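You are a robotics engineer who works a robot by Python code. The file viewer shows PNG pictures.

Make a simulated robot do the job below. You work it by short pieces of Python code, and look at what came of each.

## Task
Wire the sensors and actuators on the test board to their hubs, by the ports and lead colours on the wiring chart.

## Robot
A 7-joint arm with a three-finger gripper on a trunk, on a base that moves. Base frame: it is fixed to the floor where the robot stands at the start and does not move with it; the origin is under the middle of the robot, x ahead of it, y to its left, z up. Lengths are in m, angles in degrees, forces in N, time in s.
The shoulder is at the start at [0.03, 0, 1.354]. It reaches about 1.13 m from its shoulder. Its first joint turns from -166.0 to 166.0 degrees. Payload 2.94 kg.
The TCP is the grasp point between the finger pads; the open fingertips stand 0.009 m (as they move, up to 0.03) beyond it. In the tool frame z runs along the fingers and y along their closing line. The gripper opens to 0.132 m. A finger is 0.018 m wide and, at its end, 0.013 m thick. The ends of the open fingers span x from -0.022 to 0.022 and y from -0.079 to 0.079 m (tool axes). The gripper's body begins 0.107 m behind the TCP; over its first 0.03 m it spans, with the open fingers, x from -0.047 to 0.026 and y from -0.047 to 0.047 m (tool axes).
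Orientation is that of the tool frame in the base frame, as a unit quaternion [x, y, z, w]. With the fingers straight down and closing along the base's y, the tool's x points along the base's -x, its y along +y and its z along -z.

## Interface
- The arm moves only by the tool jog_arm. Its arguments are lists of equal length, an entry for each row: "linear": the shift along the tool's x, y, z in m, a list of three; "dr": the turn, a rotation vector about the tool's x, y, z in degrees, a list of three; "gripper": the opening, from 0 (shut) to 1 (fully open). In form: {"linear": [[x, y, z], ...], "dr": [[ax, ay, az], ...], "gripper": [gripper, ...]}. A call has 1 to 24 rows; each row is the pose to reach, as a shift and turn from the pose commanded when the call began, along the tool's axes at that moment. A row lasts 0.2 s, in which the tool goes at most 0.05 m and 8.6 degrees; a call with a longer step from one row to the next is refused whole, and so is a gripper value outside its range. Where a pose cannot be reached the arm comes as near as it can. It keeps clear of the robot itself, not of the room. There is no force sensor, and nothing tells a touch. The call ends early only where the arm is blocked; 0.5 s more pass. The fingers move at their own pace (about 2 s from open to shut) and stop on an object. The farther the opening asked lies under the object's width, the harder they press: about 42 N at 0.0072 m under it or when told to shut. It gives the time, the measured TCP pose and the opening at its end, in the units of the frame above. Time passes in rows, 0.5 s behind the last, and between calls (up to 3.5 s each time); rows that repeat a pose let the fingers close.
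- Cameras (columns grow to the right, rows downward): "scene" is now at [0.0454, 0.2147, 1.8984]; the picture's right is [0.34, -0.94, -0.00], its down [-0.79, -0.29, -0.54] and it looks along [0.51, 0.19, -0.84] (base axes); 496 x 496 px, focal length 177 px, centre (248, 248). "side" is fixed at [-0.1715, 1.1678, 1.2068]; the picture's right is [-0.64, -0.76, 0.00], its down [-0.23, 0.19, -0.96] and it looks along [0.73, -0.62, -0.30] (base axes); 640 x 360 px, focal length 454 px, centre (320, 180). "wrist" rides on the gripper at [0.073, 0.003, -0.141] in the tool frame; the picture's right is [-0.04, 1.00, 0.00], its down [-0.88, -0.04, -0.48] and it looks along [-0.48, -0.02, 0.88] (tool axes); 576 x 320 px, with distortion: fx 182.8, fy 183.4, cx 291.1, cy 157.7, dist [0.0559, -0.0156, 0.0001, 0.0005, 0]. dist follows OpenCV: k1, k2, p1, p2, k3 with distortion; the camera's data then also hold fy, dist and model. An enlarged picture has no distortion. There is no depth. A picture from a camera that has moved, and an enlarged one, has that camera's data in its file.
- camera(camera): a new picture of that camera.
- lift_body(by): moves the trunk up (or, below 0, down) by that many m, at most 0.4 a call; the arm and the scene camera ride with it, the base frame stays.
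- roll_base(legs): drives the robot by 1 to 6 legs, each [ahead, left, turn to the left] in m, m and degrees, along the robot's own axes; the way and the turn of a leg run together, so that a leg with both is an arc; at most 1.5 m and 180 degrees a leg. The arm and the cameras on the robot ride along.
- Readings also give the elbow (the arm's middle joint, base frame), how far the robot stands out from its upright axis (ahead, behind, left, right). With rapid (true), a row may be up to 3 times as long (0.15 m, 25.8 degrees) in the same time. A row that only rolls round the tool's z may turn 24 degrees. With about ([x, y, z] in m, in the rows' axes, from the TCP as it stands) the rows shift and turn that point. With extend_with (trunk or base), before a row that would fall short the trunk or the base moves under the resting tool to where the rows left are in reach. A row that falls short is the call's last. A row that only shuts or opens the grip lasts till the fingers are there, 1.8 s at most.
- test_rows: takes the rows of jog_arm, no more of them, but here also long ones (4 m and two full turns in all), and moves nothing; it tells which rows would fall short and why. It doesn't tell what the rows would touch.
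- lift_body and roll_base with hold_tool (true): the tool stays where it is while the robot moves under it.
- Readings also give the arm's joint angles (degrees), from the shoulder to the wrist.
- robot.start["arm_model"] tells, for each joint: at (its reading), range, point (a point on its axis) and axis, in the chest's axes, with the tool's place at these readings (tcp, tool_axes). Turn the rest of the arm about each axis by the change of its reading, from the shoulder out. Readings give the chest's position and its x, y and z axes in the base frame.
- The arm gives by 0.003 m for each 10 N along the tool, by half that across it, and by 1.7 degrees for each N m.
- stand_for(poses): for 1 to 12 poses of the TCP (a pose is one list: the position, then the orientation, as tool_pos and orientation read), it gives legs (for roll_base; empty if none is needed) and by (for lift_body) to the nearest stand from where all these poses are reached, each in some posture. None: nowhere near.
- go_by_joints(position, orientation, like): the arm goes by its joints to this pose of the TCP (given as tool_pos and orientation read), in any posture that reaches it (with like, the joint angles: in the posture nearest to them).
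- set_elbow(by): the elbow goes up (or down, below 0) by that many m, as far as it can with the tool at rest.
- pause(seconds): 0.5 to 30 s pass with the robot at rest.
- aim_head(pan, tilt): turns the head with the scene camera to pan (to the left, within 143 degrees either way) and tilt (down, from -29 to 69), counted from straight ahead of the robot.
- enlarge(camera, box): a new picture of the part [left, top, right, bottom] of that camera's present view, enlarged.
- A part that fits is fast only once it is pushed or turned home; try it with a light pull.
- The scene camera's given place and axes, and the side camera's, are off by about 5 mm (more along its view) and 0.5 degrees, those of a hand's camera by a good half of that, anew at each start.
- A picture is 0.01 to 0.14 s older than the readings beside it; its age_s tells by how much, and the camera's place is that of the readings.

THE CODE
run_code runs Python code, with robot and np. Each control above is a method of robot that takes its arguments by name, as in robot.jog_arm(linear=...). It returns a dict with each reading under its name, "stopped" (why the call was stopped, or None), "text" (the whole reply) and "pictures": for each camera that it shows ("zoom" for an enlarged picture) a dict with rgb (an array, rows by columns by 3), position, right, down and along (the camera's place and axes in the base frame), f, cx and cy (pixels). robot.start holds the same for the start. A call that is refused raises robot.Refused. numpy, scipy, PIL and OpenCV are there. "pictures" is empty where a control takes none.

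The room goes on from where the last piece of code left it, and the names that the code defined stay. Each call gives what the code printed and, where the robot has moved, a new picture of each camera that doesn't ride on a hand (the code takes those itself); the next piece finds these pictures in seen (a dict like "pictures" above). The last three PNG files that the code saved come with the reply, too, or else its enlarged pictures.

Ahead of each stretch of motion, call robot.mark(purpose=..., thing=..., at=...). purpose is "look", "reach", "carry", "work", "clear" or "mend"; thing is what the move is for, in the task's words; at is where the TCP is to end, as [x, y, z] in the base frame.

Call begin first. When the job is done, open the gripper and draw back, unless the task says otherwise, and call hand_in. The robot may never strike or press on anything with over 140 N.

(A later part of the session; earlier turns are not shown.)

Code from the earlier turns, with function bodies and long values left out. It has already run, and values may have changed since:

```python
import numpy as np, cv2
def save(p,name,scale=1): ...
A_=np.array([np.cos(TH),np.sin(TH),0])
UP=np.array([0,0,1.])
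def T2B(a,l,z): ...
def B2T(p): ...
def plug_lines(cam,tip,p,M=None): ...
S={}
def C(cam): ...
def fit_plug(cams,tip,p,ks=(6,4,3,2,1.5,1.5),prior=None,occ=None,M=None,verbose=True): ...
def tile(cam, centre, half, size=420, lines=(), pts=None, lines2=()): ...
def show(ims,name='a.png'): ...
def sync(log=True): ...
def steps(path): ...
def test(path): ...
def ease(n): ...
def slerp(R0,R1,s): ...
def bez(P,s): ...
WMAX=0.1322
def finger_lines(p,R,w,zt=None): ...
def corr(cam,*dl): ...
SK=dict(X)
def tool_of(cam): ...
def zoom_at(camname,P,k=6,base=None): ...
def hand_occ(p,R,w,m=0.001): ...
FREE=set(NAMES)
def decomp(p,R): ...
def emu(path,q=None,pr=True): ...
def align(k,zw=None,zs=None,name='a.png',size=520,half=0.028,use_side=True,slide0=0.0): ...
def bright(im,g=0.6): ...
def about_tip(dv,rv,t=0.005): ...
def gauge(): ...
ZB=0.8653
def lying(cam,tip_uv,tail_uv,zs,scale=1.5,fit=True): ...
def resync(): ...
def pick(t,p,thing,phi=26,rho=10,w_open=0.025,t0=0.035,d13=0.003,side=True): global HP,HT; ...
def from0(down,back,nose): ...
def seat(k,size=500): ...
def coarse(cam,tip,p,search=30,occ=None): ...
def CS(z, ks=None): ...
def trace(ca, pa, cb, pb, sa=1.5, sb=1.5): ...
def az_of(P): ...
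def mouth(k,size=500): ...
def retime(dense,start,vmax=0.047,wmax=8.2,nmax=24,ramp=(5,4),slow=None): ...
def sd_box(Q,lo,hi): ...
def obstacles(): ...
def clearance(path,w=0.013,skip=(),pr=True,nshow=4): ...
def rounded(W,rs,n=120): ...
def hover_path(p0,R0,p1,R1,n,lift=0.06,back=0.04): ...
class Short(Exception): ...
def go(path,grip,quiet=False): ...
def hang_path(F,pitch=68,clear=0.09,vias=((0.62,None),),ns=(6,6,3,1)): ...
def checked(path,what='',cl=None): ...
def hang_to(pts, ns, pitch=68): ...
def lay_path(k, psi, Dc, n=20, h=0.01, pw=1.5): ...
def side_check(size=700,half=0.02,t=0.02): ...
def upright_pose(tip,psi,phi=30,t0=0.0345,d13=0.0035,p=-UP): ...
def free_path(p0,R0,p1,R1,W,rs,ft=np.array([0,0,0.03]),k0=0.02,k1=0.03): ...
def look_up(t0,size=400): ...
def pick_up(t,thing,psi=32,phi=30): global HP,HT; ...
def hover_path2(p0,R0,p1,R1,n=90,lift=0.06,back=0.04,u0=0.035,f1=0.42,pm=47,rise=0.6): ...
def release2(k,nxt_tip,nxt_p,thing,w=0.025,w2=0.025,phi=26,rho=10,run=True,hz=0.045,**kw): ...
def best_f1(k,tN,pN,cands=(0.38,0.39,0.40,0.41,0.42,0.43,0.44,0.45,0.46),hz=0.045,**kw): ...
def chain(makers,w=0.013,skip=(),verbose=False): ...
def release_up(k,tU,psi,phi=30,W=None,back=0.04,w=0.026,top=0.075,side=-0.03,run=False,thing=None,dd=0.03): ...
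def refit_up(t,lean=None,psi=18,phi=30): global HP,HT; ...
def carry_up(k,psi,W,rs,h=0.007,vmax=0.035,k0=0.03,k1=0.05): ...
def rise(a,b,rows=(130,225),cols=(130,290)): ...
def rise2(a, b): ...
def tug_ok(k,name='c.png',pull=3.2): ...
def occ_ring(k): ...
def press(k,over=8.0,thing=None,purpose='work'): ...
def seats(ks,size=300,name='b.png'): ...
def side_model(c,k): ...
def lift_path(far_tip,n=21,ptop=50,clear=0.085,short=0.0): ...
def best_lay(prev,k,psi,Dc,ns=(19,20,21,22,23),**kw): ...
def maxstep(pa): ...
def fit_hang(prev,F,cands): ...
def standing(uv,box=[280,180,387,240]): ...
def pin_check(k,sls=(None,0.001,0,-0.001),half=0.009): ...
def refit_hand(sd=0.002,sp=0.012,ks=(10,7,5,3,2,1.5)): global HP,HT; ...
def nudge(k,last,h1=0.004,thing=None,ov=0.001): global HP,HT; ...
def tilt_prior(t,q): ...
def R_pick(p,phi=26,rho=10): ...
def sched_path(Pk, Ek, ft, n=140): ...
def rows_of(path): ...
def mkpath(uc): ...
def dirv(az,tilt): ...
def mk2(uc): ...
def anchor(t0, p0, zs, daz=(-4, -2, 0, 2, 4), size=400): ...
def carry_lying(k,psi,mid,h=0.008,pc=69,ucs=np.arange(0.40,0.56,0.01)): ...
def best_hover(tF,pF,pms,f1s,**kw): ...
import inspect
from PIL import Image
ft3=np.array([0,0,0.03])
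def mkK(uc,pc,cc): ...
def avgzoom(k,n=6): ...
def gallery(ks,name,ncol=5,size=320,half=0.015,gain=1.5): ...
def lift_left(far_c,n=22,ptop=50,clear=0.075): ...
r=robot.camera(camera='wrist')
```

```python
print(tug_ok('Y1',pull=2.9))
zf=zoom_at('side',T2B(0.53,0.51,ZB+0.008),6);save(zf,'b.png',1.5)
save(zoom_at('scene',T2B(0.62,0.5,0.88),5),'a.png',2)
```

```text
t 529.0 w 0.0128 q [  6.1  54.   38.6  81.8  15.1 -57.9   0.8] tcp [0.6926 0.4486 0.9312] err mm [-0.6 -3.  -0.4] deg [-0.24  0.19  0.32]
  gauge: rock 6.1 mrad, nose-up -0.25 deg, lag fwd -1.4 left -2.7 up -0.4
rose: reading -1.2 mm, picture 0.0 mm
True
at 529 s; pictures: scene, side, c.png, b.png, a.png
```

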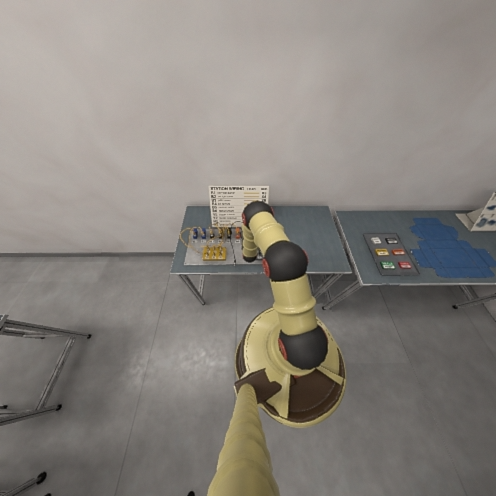

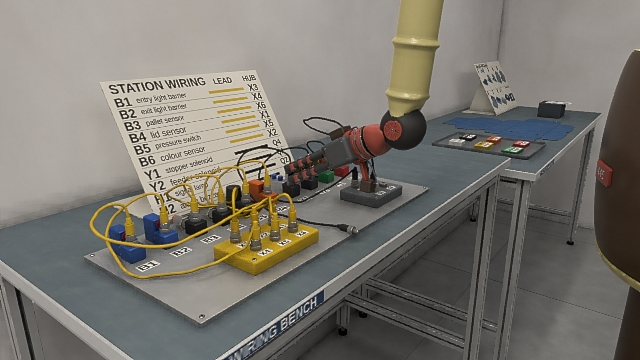

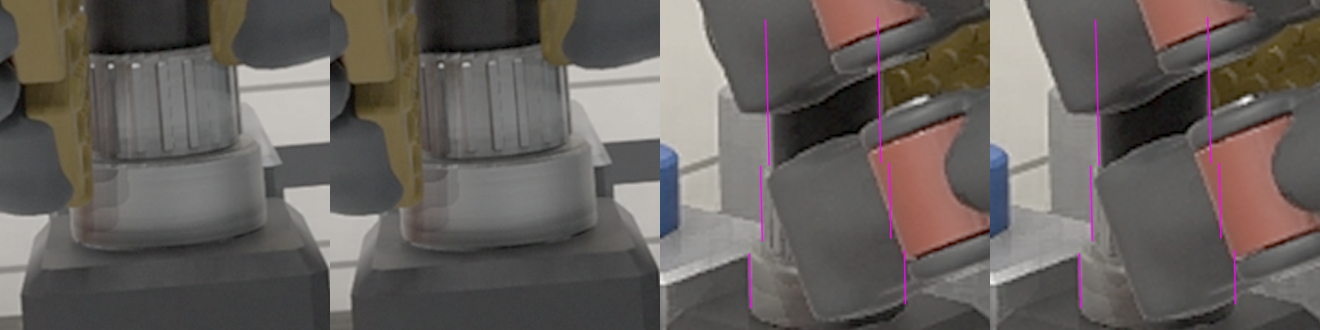

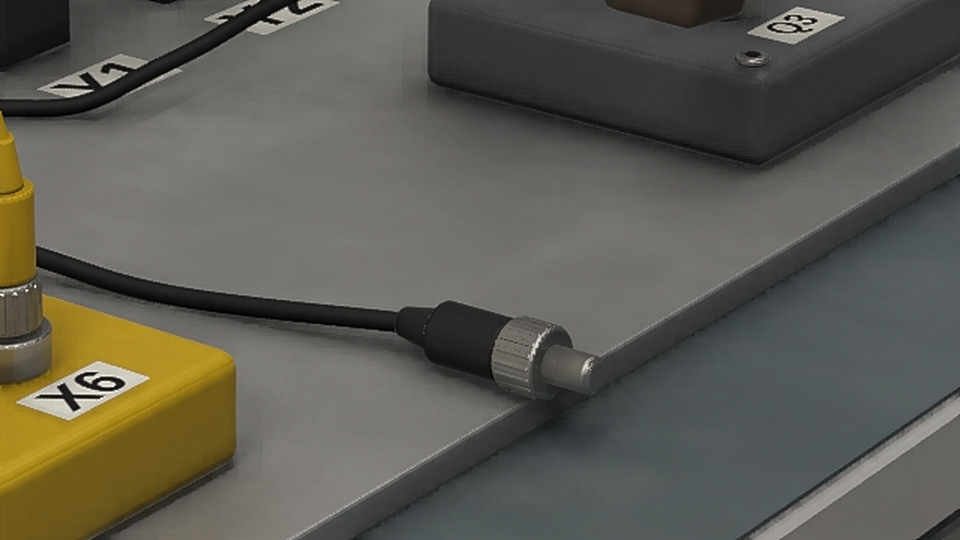

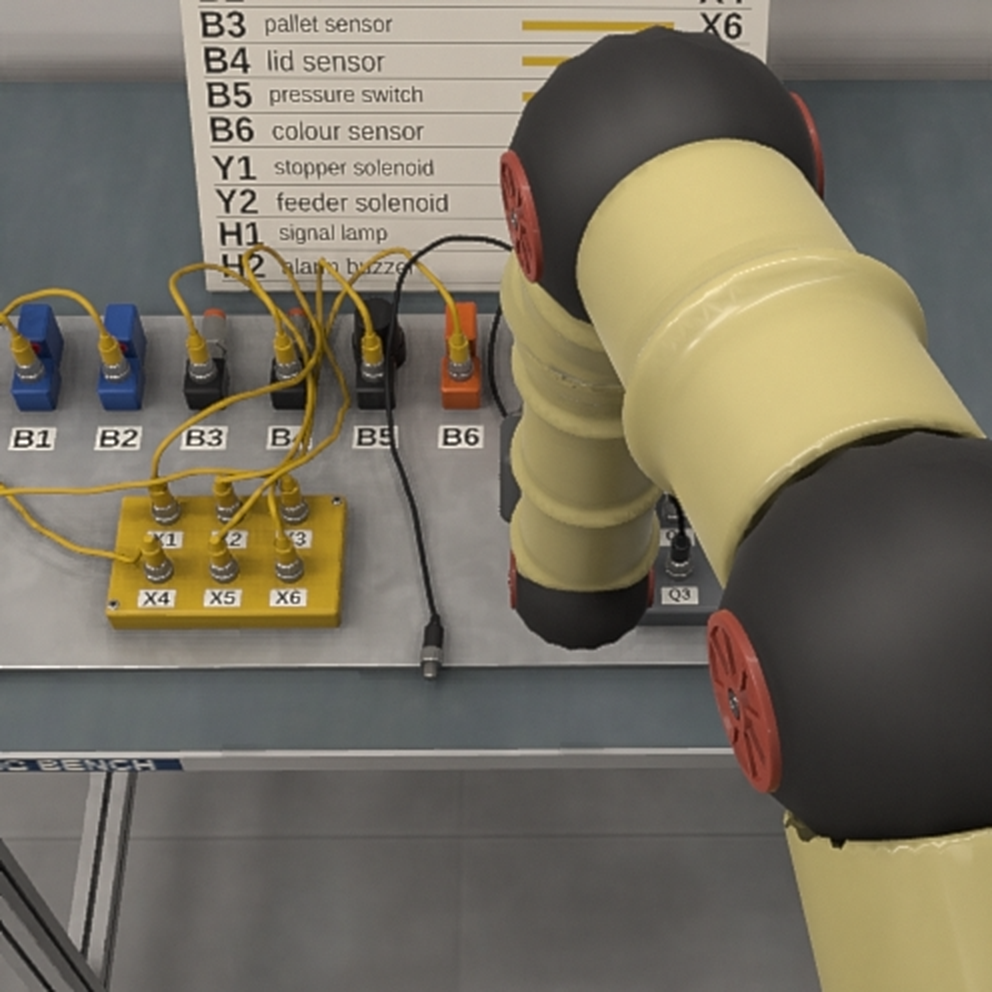

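```python
zA=zoom_at('side',T2B(0.71,0.55,0.94),4.5);save(zA,'a.png',2)
zB=zoom_at('scene',T2B(0.71,0.54,0.94),9);save(zB,'b.png',2)
w=robot.camera(camera='wrist')['pictures']['wrist'];Image.fromarray(bright(np.asarray(w['rgb'])[::-1,::-1].copy())).resize((1440,800),Image.LANCZOS).save('c.png')
```

```text
at 529 s; pictures: a.png, b.png, c.png
```

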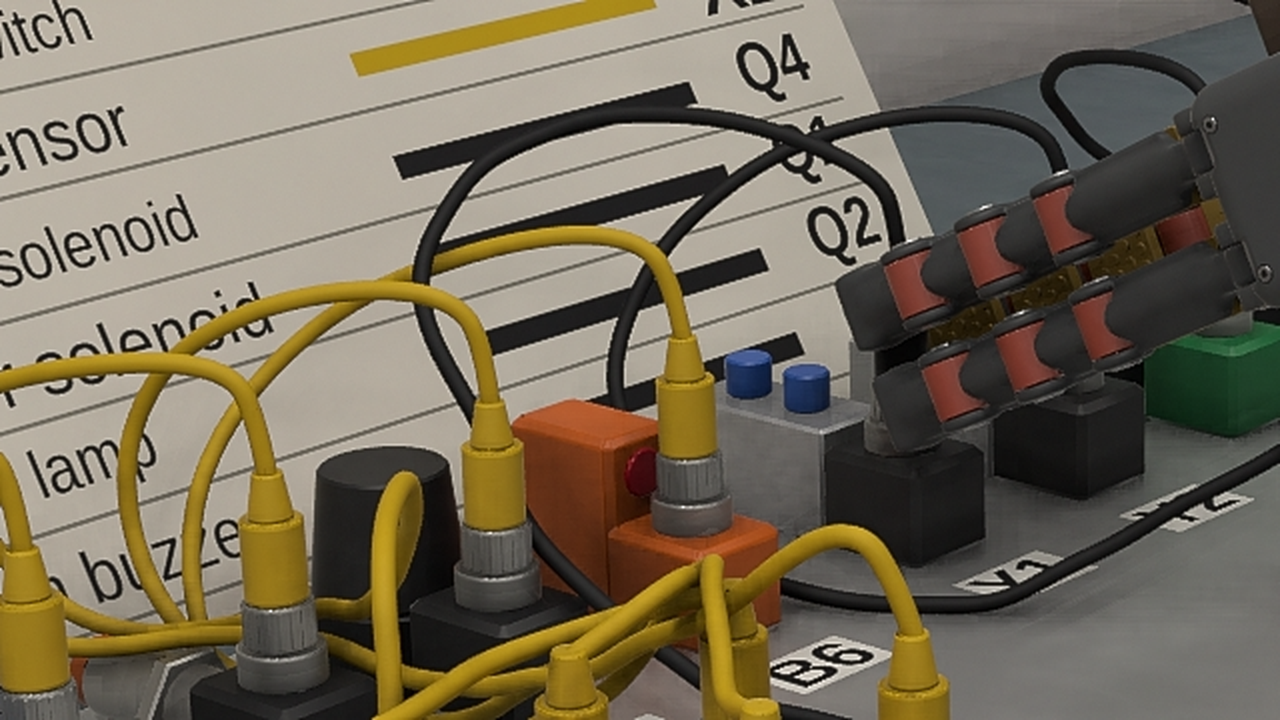

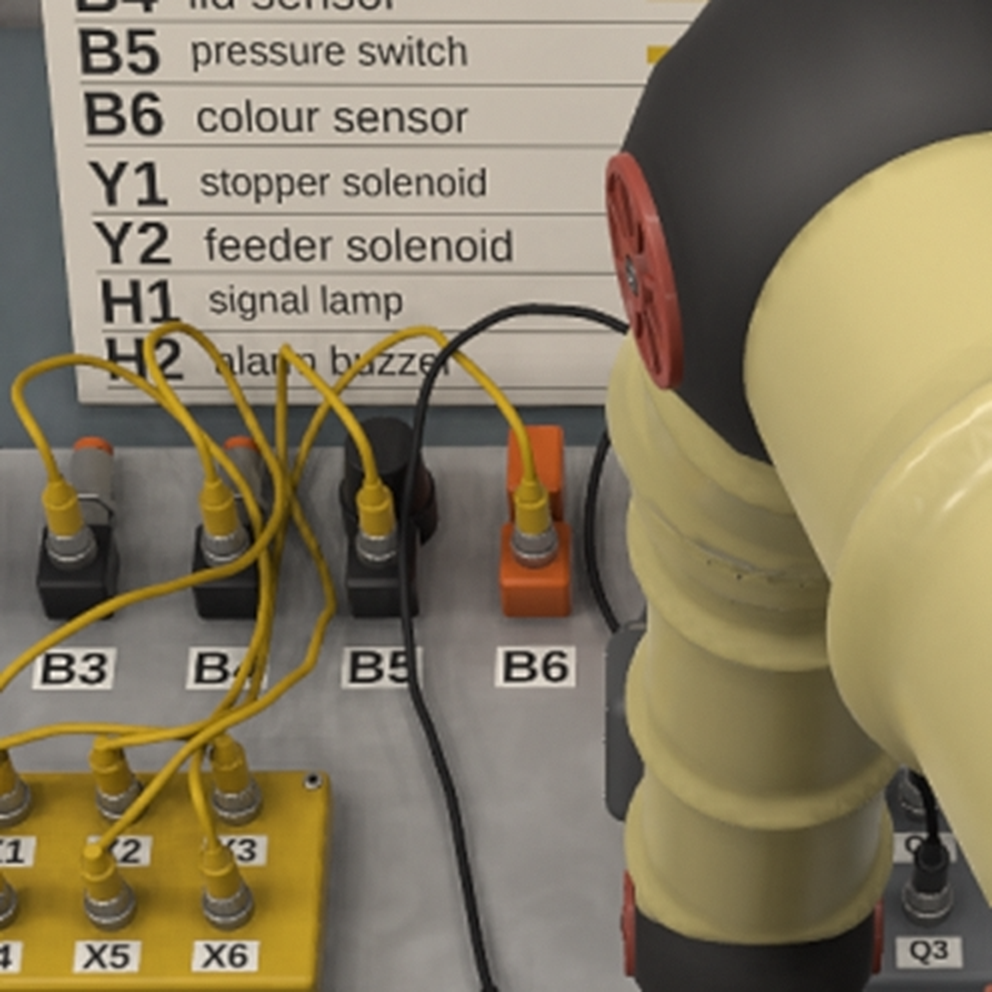

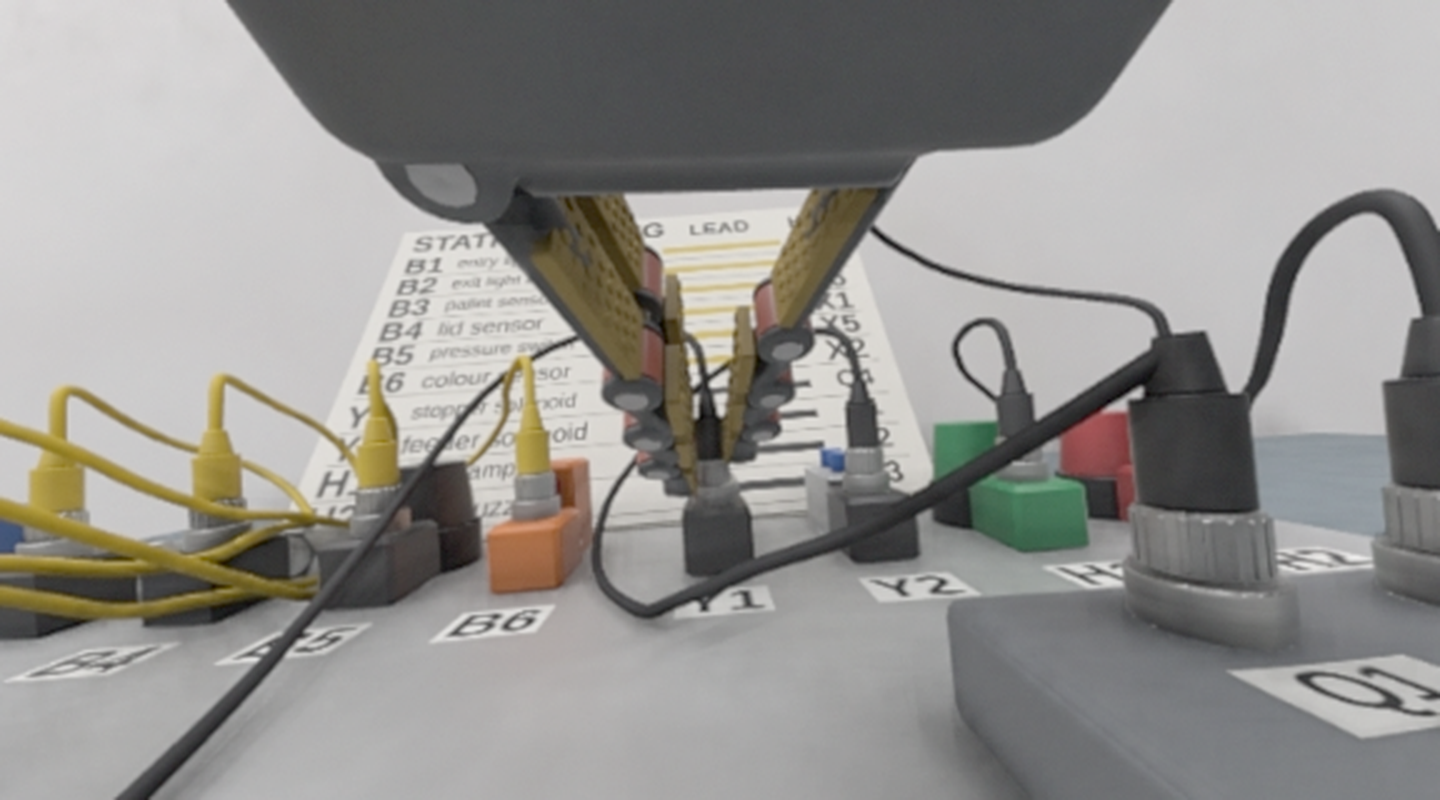

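```python
pa_=[(895,230),(870,175),(800,135),(650,115),(500,155),(430,240),(425,320),(470,415),(560,570),(680,670)]
pb_=[(640,335),(590,315),(530,309),(480,322),(440,360),(420,410),(408,520),(405,620),(415,700),(445,780),(470,900),(490,990)]
print(trace(C(zA),pa_,C(zB),pb_,2,2).round(3))
pa_=[(680,330),(660,265),(590,235),(500,243),(400,280),(260,385)]
pb_=[(530,480),(515,420),(480,370),(440,335),(410,333),(350,375),(310,440),(295,490)]
print(trace(C(zA),pa_,C(zB),pb_,2,2).round(3))
```

```text
[[0.617 0.567 0.989 0.   ]
 [0.624 0.567 0.999 0.   ]
 [0.644 0.566 1.005 0.   ]
 [0.763 0.49  0.978 0.   ]
 [0.743 0.559 0.984 0.   ]
 [0.77  0.556 0.959 0.   ]
 [0.819 0.516 0.922 0.   ]
 [0.838 0.486 0.886 0.   ]
 [0.71  0.578 0.898 0.   ]
 [0.675 0.577 0.882 0.   ]]
[[0.719 0.527 0.94  0.   ]
 [0.723 0.53  0.956 0.   ]
 [0.738 0.537 0.962 0.   ]
 [0.689 0.61  0.984 0.   ]
 [0.779 0.559 0.949 0.   ]
 [0.801 0.584 0.925 0.   ]]
at 529 s; pictures: none, as the robot has not moved
```

```python
tQ=SK['Q3']-0.0103*UP
D=11-S['in0']['depth']*1e3;pn,Rn=from0(D+0.5,0,0);gp,gR,tipQ,ptQ=upright_pose(tQ,8,26);pre=gp-0.03*gR[:,2]
P0=pn+Rn@ft3;P1=pre+gR@ft3;h=Rn[:,2].copy();h[2]=0;h/=np.linalg.norm(h)
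W=[P0-0.05*h+0.028*UP,T2B(0.515,0.447,0.948),P1-0.022*gR[:,2]]
pa=retime(free_path(pn,Rn,pre,gR,W,[0.03,0.04,0.018],k0=0.05,k1=0.02),(pn,Rn),ramp=(4,4),vmax=0.035)
path=[(pn,Rn),(pn,Rn)]+pa;print(len(pa),steps(path),test(path));o=emu(path);clearance(pa,0.026,skip=('plugY1','ringY1','blkY1'),nshow=7)
for (p,R),q in zip(path,o): print(B2T(p+R@ft3).round(3),np.round(decomp(p,R),0),q.round(0))
```

```text
13 (np.float64(0.0314649932043134), np.float64(1.690691620457779)) every row is in reach
max dq [6. 3. 2. 4. 6. 4. 2.] min [  2.  42.  39.  80.  -3. -84.  -1.] max [ 17.  55.  55. 102.  16. -57.   4.] end [ 17.  45.  54.  99.  -3. -83.  -1.   0.] err 0.0
clear: fingers-plugQ3 14 mm @12; fingers-hubQ 18 mm @12; fingers-devY1 19 mm @0; fingers-plugQ1 23 mm @1; body-plugQ1 24 mm @0; fingers-plugY2 28 mm @0; body-plugQ3 28 mm @0
[0.72  0.452 0.915] [28. 13.  9.] [  6.  55.  39.  80.  15. -57.   1.   0.]
[0.72  0.452 0.915] [28. 13.  9.] [  6.  55.  39.  80.  15. -57.   1.   0.]
[0.717 0.452 0.916] [28. 13.  9.] [  6.  54.  39.  81.  15. -57.   1.   0.]
[0.707 0.452 0.922] [28. 13.  9.] [  6.  53.  40.  82.  16. -58.   1.   0.]
[0.687 0.451 0.932] [28. 14. 10.] [  5.  50.  41.  85.  16. -60.   2.   0.]
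[0.658 0.451 0.942] [28. 14. 10.] [  4.  47.  44.  89.  16. -62.   2.   0.]
[0.627 0.45  0.944] [28. 15. 10.] [  3.  45.  46.  92.  16. -66.   3.   0.]
[0.596 0.449 0.945] [28. 14.  9.] [  3.  44.  48.  95.  15. -70.   4.   0.]
[0.564 0.448 0.946] [27. 14.  8.] [  2.  43.  50.  98.  14. -74.   4.   0.]
[0.533 0.444 0.947] [27. 12.  7.] [  2.  42.  52. 100.  13. -78.   4.   0.]
[0.514 0.421 0.944] [26.  8.  4.] [  6.  42.  54. 102.   8. -82.   3.   0.]
[0.509 0.392 0.94 ] [26.  1.  1.] [ 13.  43.  55. 102.   1. -84.   1.   0.]
[0.514 0.372 0.934] [26. -3. -1.] [ 17.  44.  55. 101.  -3. -84.  -1.   0.]
[0.523 0.371 0.929] [26. -3. -1.] [ 17.  45.  54. 100.  -3. -83.  -1.   0.]
[0.526 0.372 0.927] [26. -3. -1.] [ 17.  45.  54.  99.  -3. -83.  -1.   0.]
at 529 s; pictures: scene, side
```

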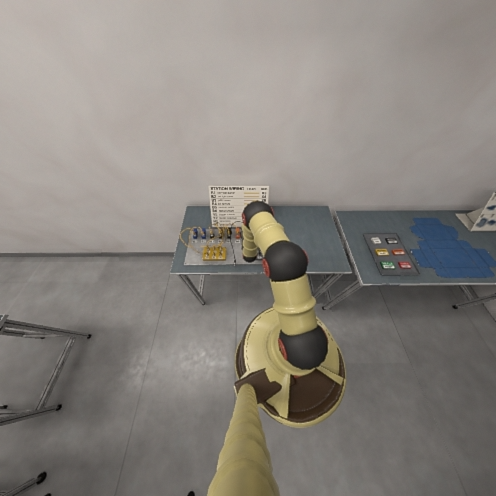

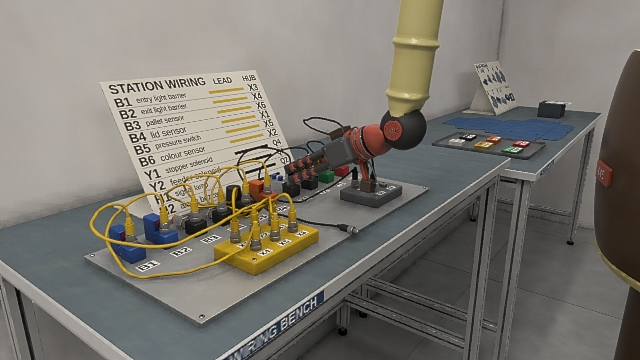

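```python
robot.mark(purpose='clear',thing='plug in Y1',at=pn.tolist());go(path[:2],[0,0.024/WMAX],quiet=True);FREE.discard('Y1')
robot.mark(purpose='mend',thing='plug in Q3, standing slightly proud',at=gp.tolist());go(pa,0.024/WMAX)
def look_seated(t,size=450):
    zs=zoom_at('side',t+0.024*UP,6);cs=C(zs);zw=zoom_at('wrist',t+0.02*UP,4);cw=C(zw);p,R=tool_of(cw);occ=hand_occ(p,R,S['w'])
    o=coarse(cw,t,-UP,30,occ);dist=(t+0.02*UP-cw['position'])@cw['along'];cw=corr(cw,np.r_[-o*dist/cw['f'],0,0,0,0]);p,R=tool_of(cw);ho=hand_occ(p,R,S['w'])
    t2,p2,_=fit_plug([cw],t,-UP,occ=lambda o,P:ho(o,P)|(P[:,2]<t[2]+0.0115),ks=(3,2,1.5),prior=lambda a,q:np.r_[(a-t)/0.002,(q+UP)/0.003],verbose=False)
    S['fp'],S['fR']=p-(t2-t),R;print('by size',(B2T(t2-t)*1e3).round(1),'hand-cmd',(B2T(S['fp']-S['cp'])*1e3).round(1))
    show([tile(cw,t2+0.022*UP,0.035,size,lines=plug_lines(cw,t2,p2))[::-1,::-1],tile(cs,t+0.025*UP-0.012*A_,0.04,size,lines=plug_lines(cs,t,-UP),lines2=finger_lines(S['fp'],S['fR'],S['w']))])
look_seated(tQ);gallery(['Y1','Q3','Q2'],'b.png',3)
```

```text
t 532.9 w 0.0244 q [ 16.9  44.1  55.4  99.3  -2.6 -83.1  -0.9] tcp [0.4987 0.3672 0.9412] err mm [-1.1 -0.7  0.8] deg [0.03 0.07 0.03]
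by size [ 3.   0.4 -0.2] hand-cmd [-2.3  0.4 -0.1]
at 533 s; pictures: scene, side, a.png, b.png
```

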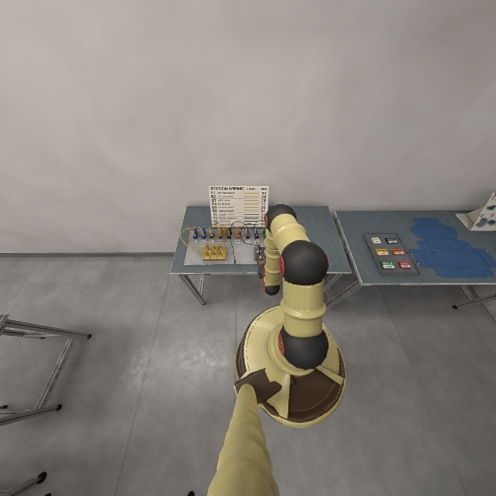

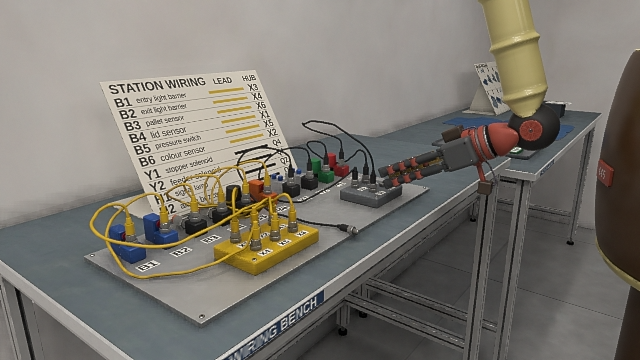

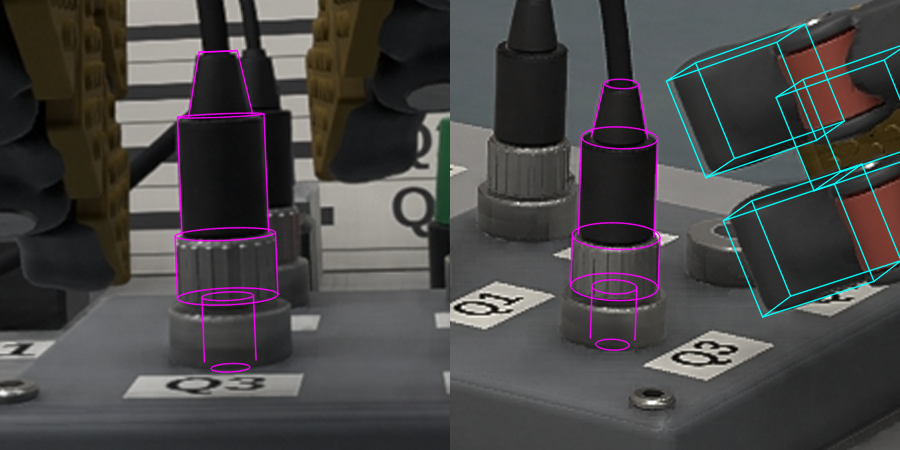

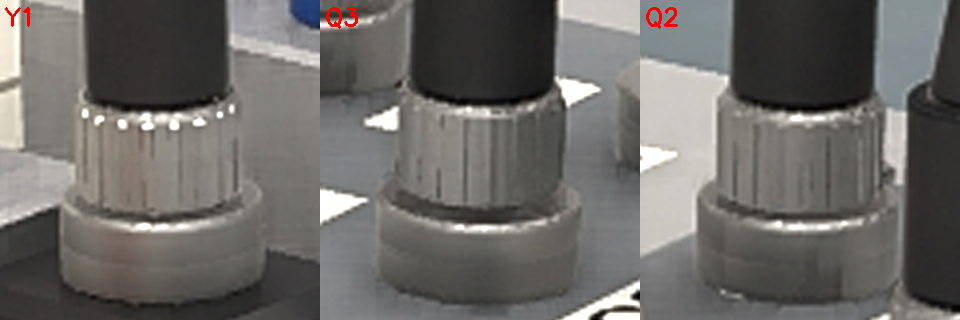

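```python
resync();gp,gR,HT,HP=upright_pose(tQ,8,26)
path=[(bez([S['cp'],gp-0.018*gR[:,2],gp],s_),slerp(S['cR'],gR,s_)) for s_ in ease(5)]+[(gp,gR)]
robot.mark(purpose='mend',thing='plug in Q3, standing slightly proud',at=gp.tolist());go(path,[0.024/WMAX]*5+[0]);gauge()
S['in0']=dict(cp=S['cp'].copy(),cR=S['cR'].copy(),depth=0.0103)
a0=seat('Q3',400);show(a0)
```

```text
t 535.3 w 0.0131 q [ 16.8  46.3  53.7  95.6  -2.5 -79.8  -0.7] tcp [0.5275 0.3702 0.9286] err mm [ 1.  -1.4  1.4] deg [-0.09  0.12  0.07]
  gauge: rock 4.5 mrad, nose-up -0.13 deg, lag fwd 0.9 left -1.5 up 1.4
at 535 s; pictures: scene, side, a.png
```

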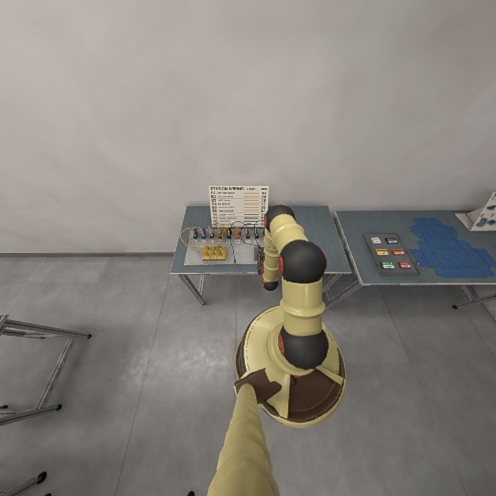

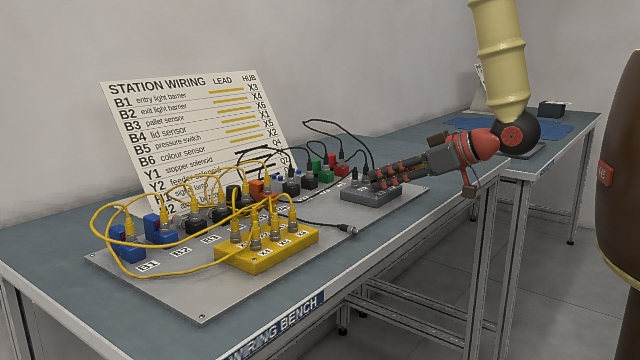

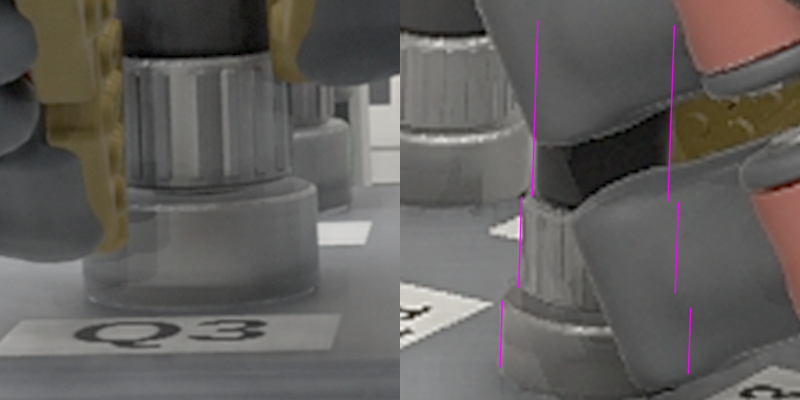

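```python
press('Q3',over=8.5,purpose='mend');a1=seat('Q3',400);show([a0[0],a1[0],a0[1],a1[1]])
```

```text
t 536.9 w 0.0131 q [ 17.2  47.   53.8  94.8  -3.2 -80.3  -0.8] tcp [0.5263 0.3695 0.9287] err mm [ 2.4 -1.9 10.1] deg [ 0.28 -1.54  0.44]
  gauge: rock 2.4 mrad, nose-up 1.56 deg, lag fwd 2.2 left -2.1 up 10.1
at 537 s; pictures: scene, side, a.png
```

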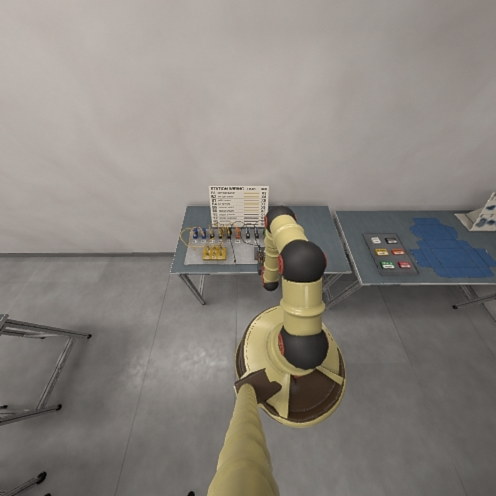

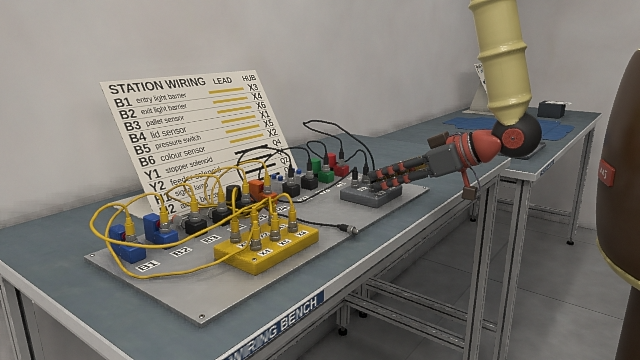

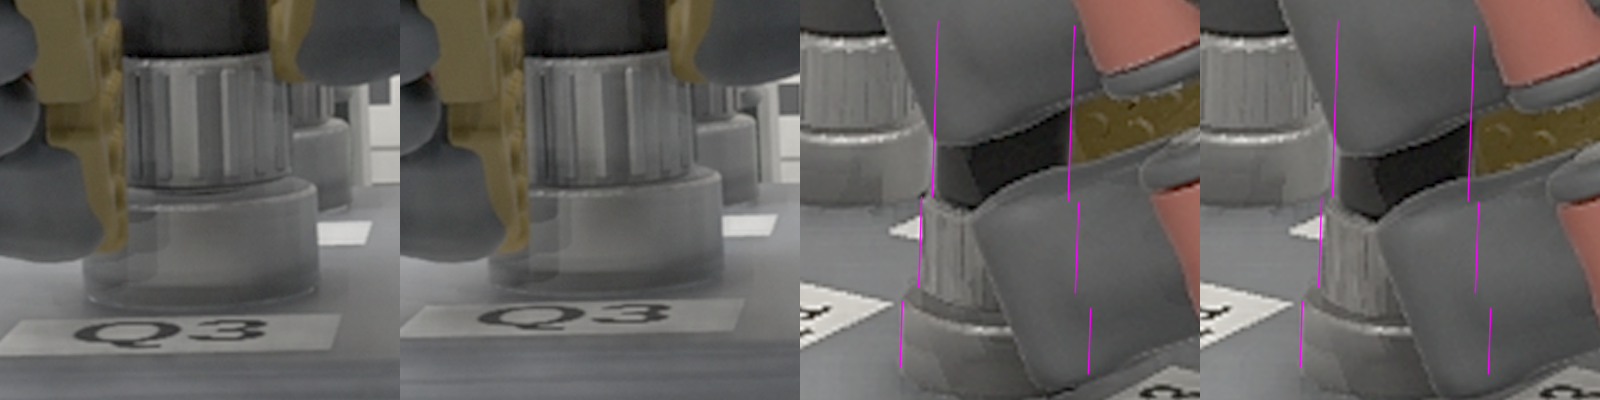

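```python
print(tug_ok('Q3',pull=2.2))
zf=zoom_at('side',T2B(0.505,0.525,ZB+0.008),6);save(zf,'b.png',1.5)
```

```text
t 538.0 w 0.0131 q [ 17.3  46.4  53.8  95.3  -3.5 -79.7  -0.7] tcp [0.5266 0.369  0.9288] err mm [-0.3 -2.6  0.2] deg [0.19 0.54 0.31]
  gauge: rock 4.4 mrad, nose-up -0.52 deg, lag fwd -0.5 left -2.6 up 0.2
rose: reading 0.1 mm, picture 0.0 mm
True
at 538 s; pictures: scene, side, c.png, b.png
```

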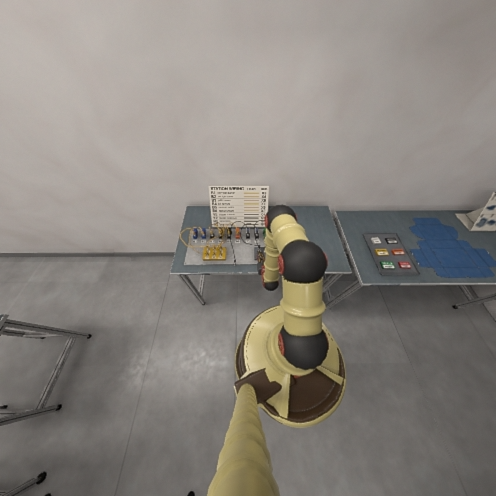

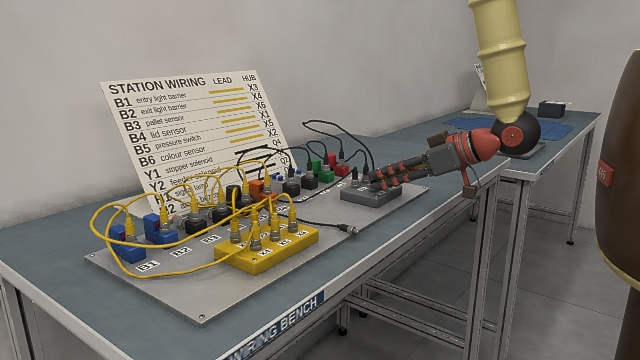

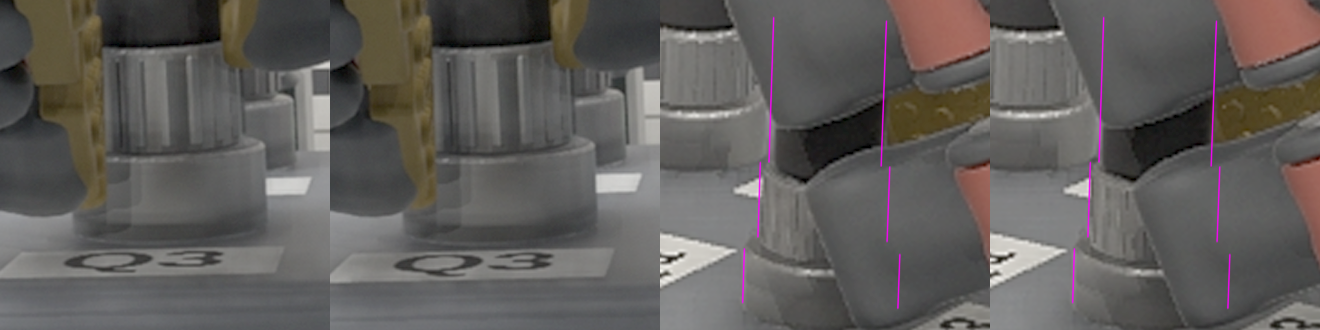

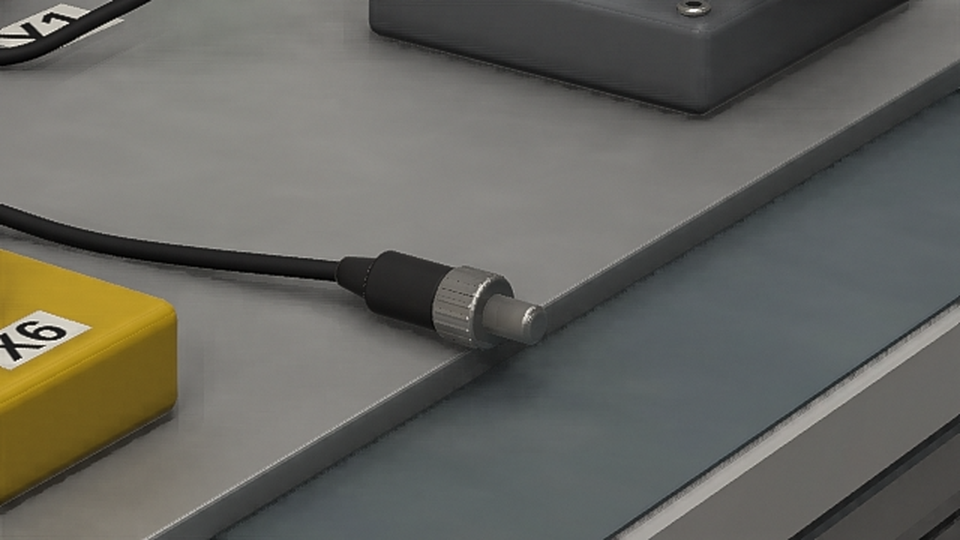

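```python
tF,pF=lying(zf,(535,326),(340,272),ZB)
cs=C(zf);zc=zoom_at('scene',tF-0.02*pF,12);cc=CS(zc) if 'CS' in globals() else C(zc)
show([tile(cs,tF-0.024*pF,0.04,500,lines=plug_lines(cs,tF,pF)),tile(cc,tF-0.024*pF,0.04,500,lines=plug_lines(cc,tF,pF))])
kw=best_hover(tF,pF,(40,44,47,50,53),(0.25,0.3,0.35,0.4,0.45,0.5),lift=0.04,back=0.04)
pa,o=release2('Q3',tF,pF,'free end of the Y1 lead',w=0.024,w2=0.025,run=False,**kw)
for (p,R),q in zip(pa,o): print(B2T(p+R@ft3).round(3),np.round(decomp(p,R),0),q.round(0))
```

```text
lying tip [0.4796 0.5418 0.8735] az 177.7 len 0.0486
[(np.float64(-11.304509155412456), 40, 0.5, 18, np.float64(3.1)), (np.float64(-12.00203916286548), 40, 0.45, 18, np.float64(2.4)), (np.float64(-12.322918475128885), 53, 0.25, 18, np.float64(2.1))]
18 [0.04 8.11] every row is in reach
max dq [ 5.  6.  3.  6.  9. 14.  7.] min [  3.  26.  24.  64.  -3. -83.  -5.] max [ 17.  58.  55. 109.  20.  60.   3.] end [ 7. 58. 24. 64. 19. 60.  2.  0.] err 0.1
clear: fingers-hubQ 5 mm @0; fingers-ringQ4 13 mm @0; fingers-board 30 mm @0; fingers-plugQ1 35 mm @0
[0.553 0.375 0.913] [26. -3. -1.] [ 17.  48.  52.  96.  -3. -80.  -1.   0.]
[0.553 0.375 0.913] [26. -3. -1.] [ 17.  48.  52.  96.  -3. -80.  -1.   0.]
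[0.55  0.375 0.916] [26. -3. -1.] [ 17.  48.  52.  96.  -3. -80.  -1.   0.]
[0.541 0.374 0.921] [26. -3. -1.] [ 17.  47.  53.  97.  -3. -81.  -1.   0.]
[0.525 0.371 0.931] [26. -3. -1.] [ 17.  45.  54. 100.  -3. -83.  -1.   0.]
[0.5   0.368 0.947] [29. -2. -1.] [ 17.  40.  55. 105.  -2. -80.  -1.   0.]
[0.489 0.397 0.955] [35. -1. -0.] [ 13.  34.  54. 108.  -1. -71.  -0.   0.]
[0.493 0.437 0.954] [41.  0. -0.] [  8.  31.  51. 109.   0. -60.   0.   0.]
[0.494 0.448 0.953] [49.  0.  0.] [  7.  28.  49. 109.  -0. -45.   0.   0.]
[0.496 0.46  0.952] [57.  0.  0.] [  6.  26.  46. 107.  -0. -31.   0.   0.]
[0.497 0.471 0.951] [66.  0.  2.] [  5.  26.  43. 103.  -0. -17.   2.   0.]
[0.498 0.482 0.949] [74.  0.  4.] [ 4. 27. 40. 99.  0. -3.  3.  0.]
[0.5   0.493 0.948] [81. -1.  6.] [ 3. 30. 38. 94.  9. 10. -3.  0.]
[0.501 0.502 0.946] [88. -5.  7.] [ 4. 34. 35. 88. 13. 21. -5.  0.]
[0.502 0.511 0.943] [95. -9.  9.] [ 6. 38. 33. 83. 17. 31. -5.  0.]
[0.503 0.519 0.941] [101. -12.  10.] [ 7. 43. 31. 78. 19. 41. -4.  0.]
[0.504 0.527 0.937] [108. -15.  11.] [ 8. 49. 28. 72. 20. 51. -2.  0.]
[0.505 0.534 0.932] [113. -17.  12.] [ 8. 54. 25. 66. 20. 59.  1.  0.]
[0.506 0.54  0.923] [114. -17.  12.] [ 7. 57. 24. 64. 19. 60.  2.  0.]
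[0.506 0.541 0.918] [114. -17.  12.] [ 7. 58. 24. 64. 19. 60.  2.  0.]
at 538 s; pictures: scene, side, a.png
```

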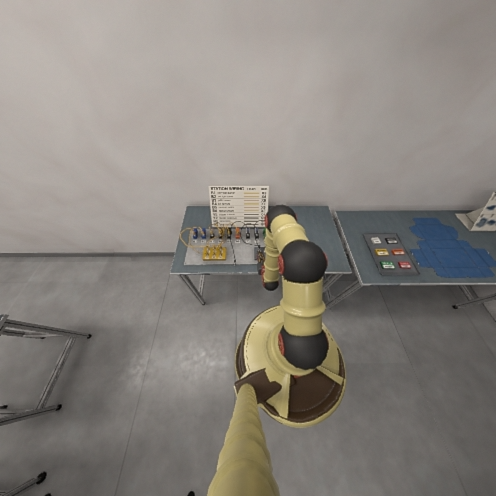

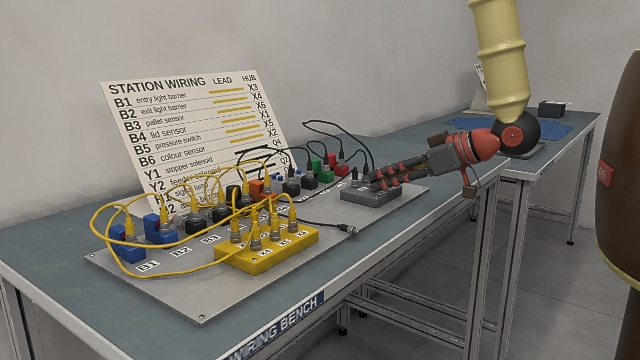

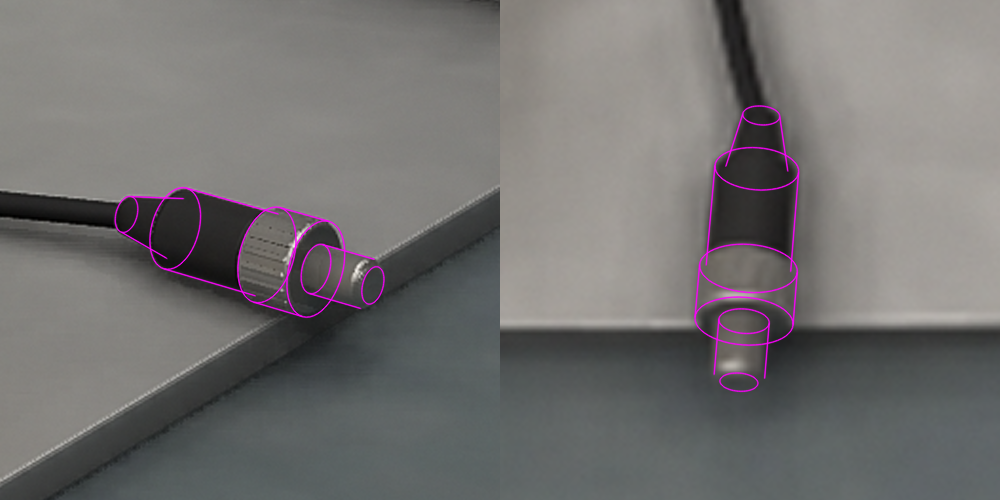

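```python
S['in0']['depth']=0.0098
kw=best_hover(tF,pF,(38,40,42,44,47,50,53),(0.25,0.3,0.35,0.4,0.45,0.5,0.55),lift=0.04,back=0.04)
release2('Q3',tF,pF,'free end of the Y1 lead',w=0.024,w2=0.025,**kw)
tF2,pF2=anchor(tF,pF,ZB);gallery(['Y1','Q3','Q2'],'b.png',3)
```

```text
[(np.float64(-11.205279451288197), 38, 0.45, 18, np.float64(3.2)), (np.float64(-11.29703381749175), 40, 0.5, 18, np.float64(3.1)), (np.float64(-11.326507717794005), 42, 0.55, 18, np.float64(3.1))]
18 [0.033 8.091] every row is in reach
max dq [ 4.  6.  3.  6.  9. 14.  7.] min [  4.  26.  24.  64.  -3. -83.  -5.] max [ 17.  58.  55. 109.  20.  60.   4.] end [ 7. 58. 24. 64. 19. 60.  2.  0.] err 0.1
clear: fingers-hubQ 5 mm @0; fingers-ringQ4 12 mm @0; fingers-board 30 mm @0; fingers-plugQ1 35 mm @0
t 543.6 w 0.0244 q [ 7.  55.3 23.3 67.1 19.3 59.6  1.4] tcp [0.5228 0.532  0.9468] err mm [ 3.5 -3.5  2.8] deg [ 0.03 -0.1   0.17]
[np.float32(3.75), np.float32(3.74), np.float32(3.37), np.float32(3.32), np.float32(3.03)]
plug [0.4796 0.5417 0.8734] az 177.7 shift [-1.9 -0.2  0.1] hand-cmd [ 2.  -2.5  1.2]
at 544 s; pictures: scene, side, a.png, b.png
```

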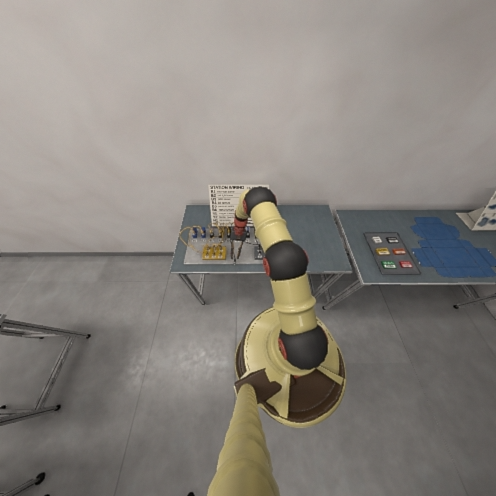

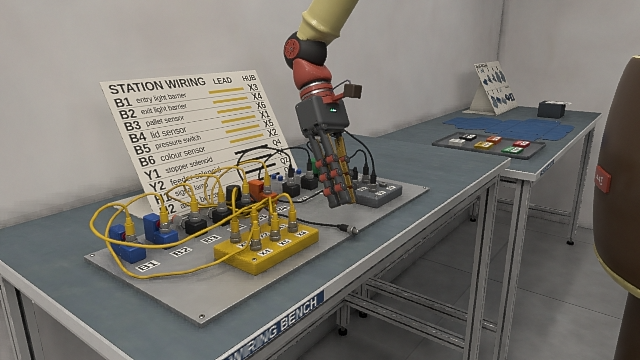

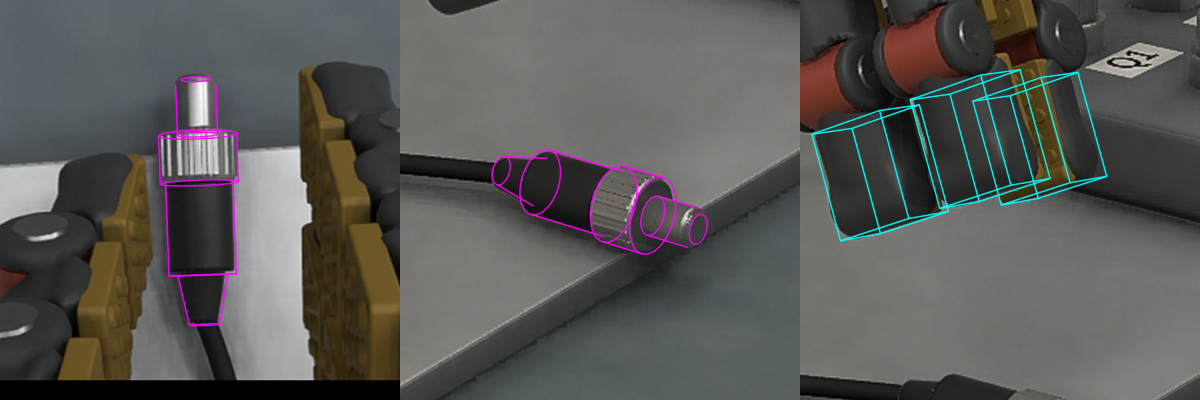

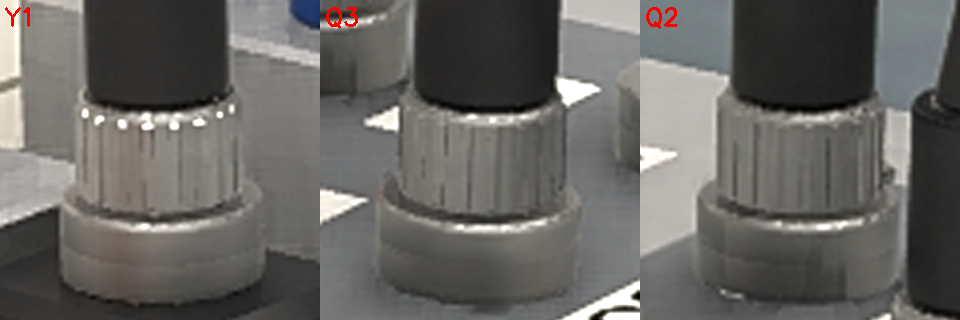

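```python
pick(tF2,pF2,'free end of the Y1 lead',d13=0.0035,w_open=0.0245)
show([refit_hand(ks=(3,2,1.5))],'b.png')
zA=zoom_at('side',T2B(0.66,0.47,0.96),3);save(zA,'c.png',2)
```

```text
t 546.9 w 0.0133 q [ 6.7 60.1 23.7 63.9 20.5 57.3  0.2] tcp [0.5202 0.5381 0.9016] err mm [0.7 2.6 2.9] deg [0.51 0.04 0.  ]
station Q4 [ 0.1 -0.5  0.3] [0.01 0.01 0.01] max 0.0
moved [ 0.1  0.7 -0.4] in hand [23.9 -3.8 42.1] [ 0.913 -0.008  0.409] plan [24.   0.  41.2] [0.899 0.    0.438]
in hand [23.8 -4.  42.1] [ 0.912 -0.03   0.41 ]
at 547 s; pictures: scene, side, a.png, b.png, c.png
```

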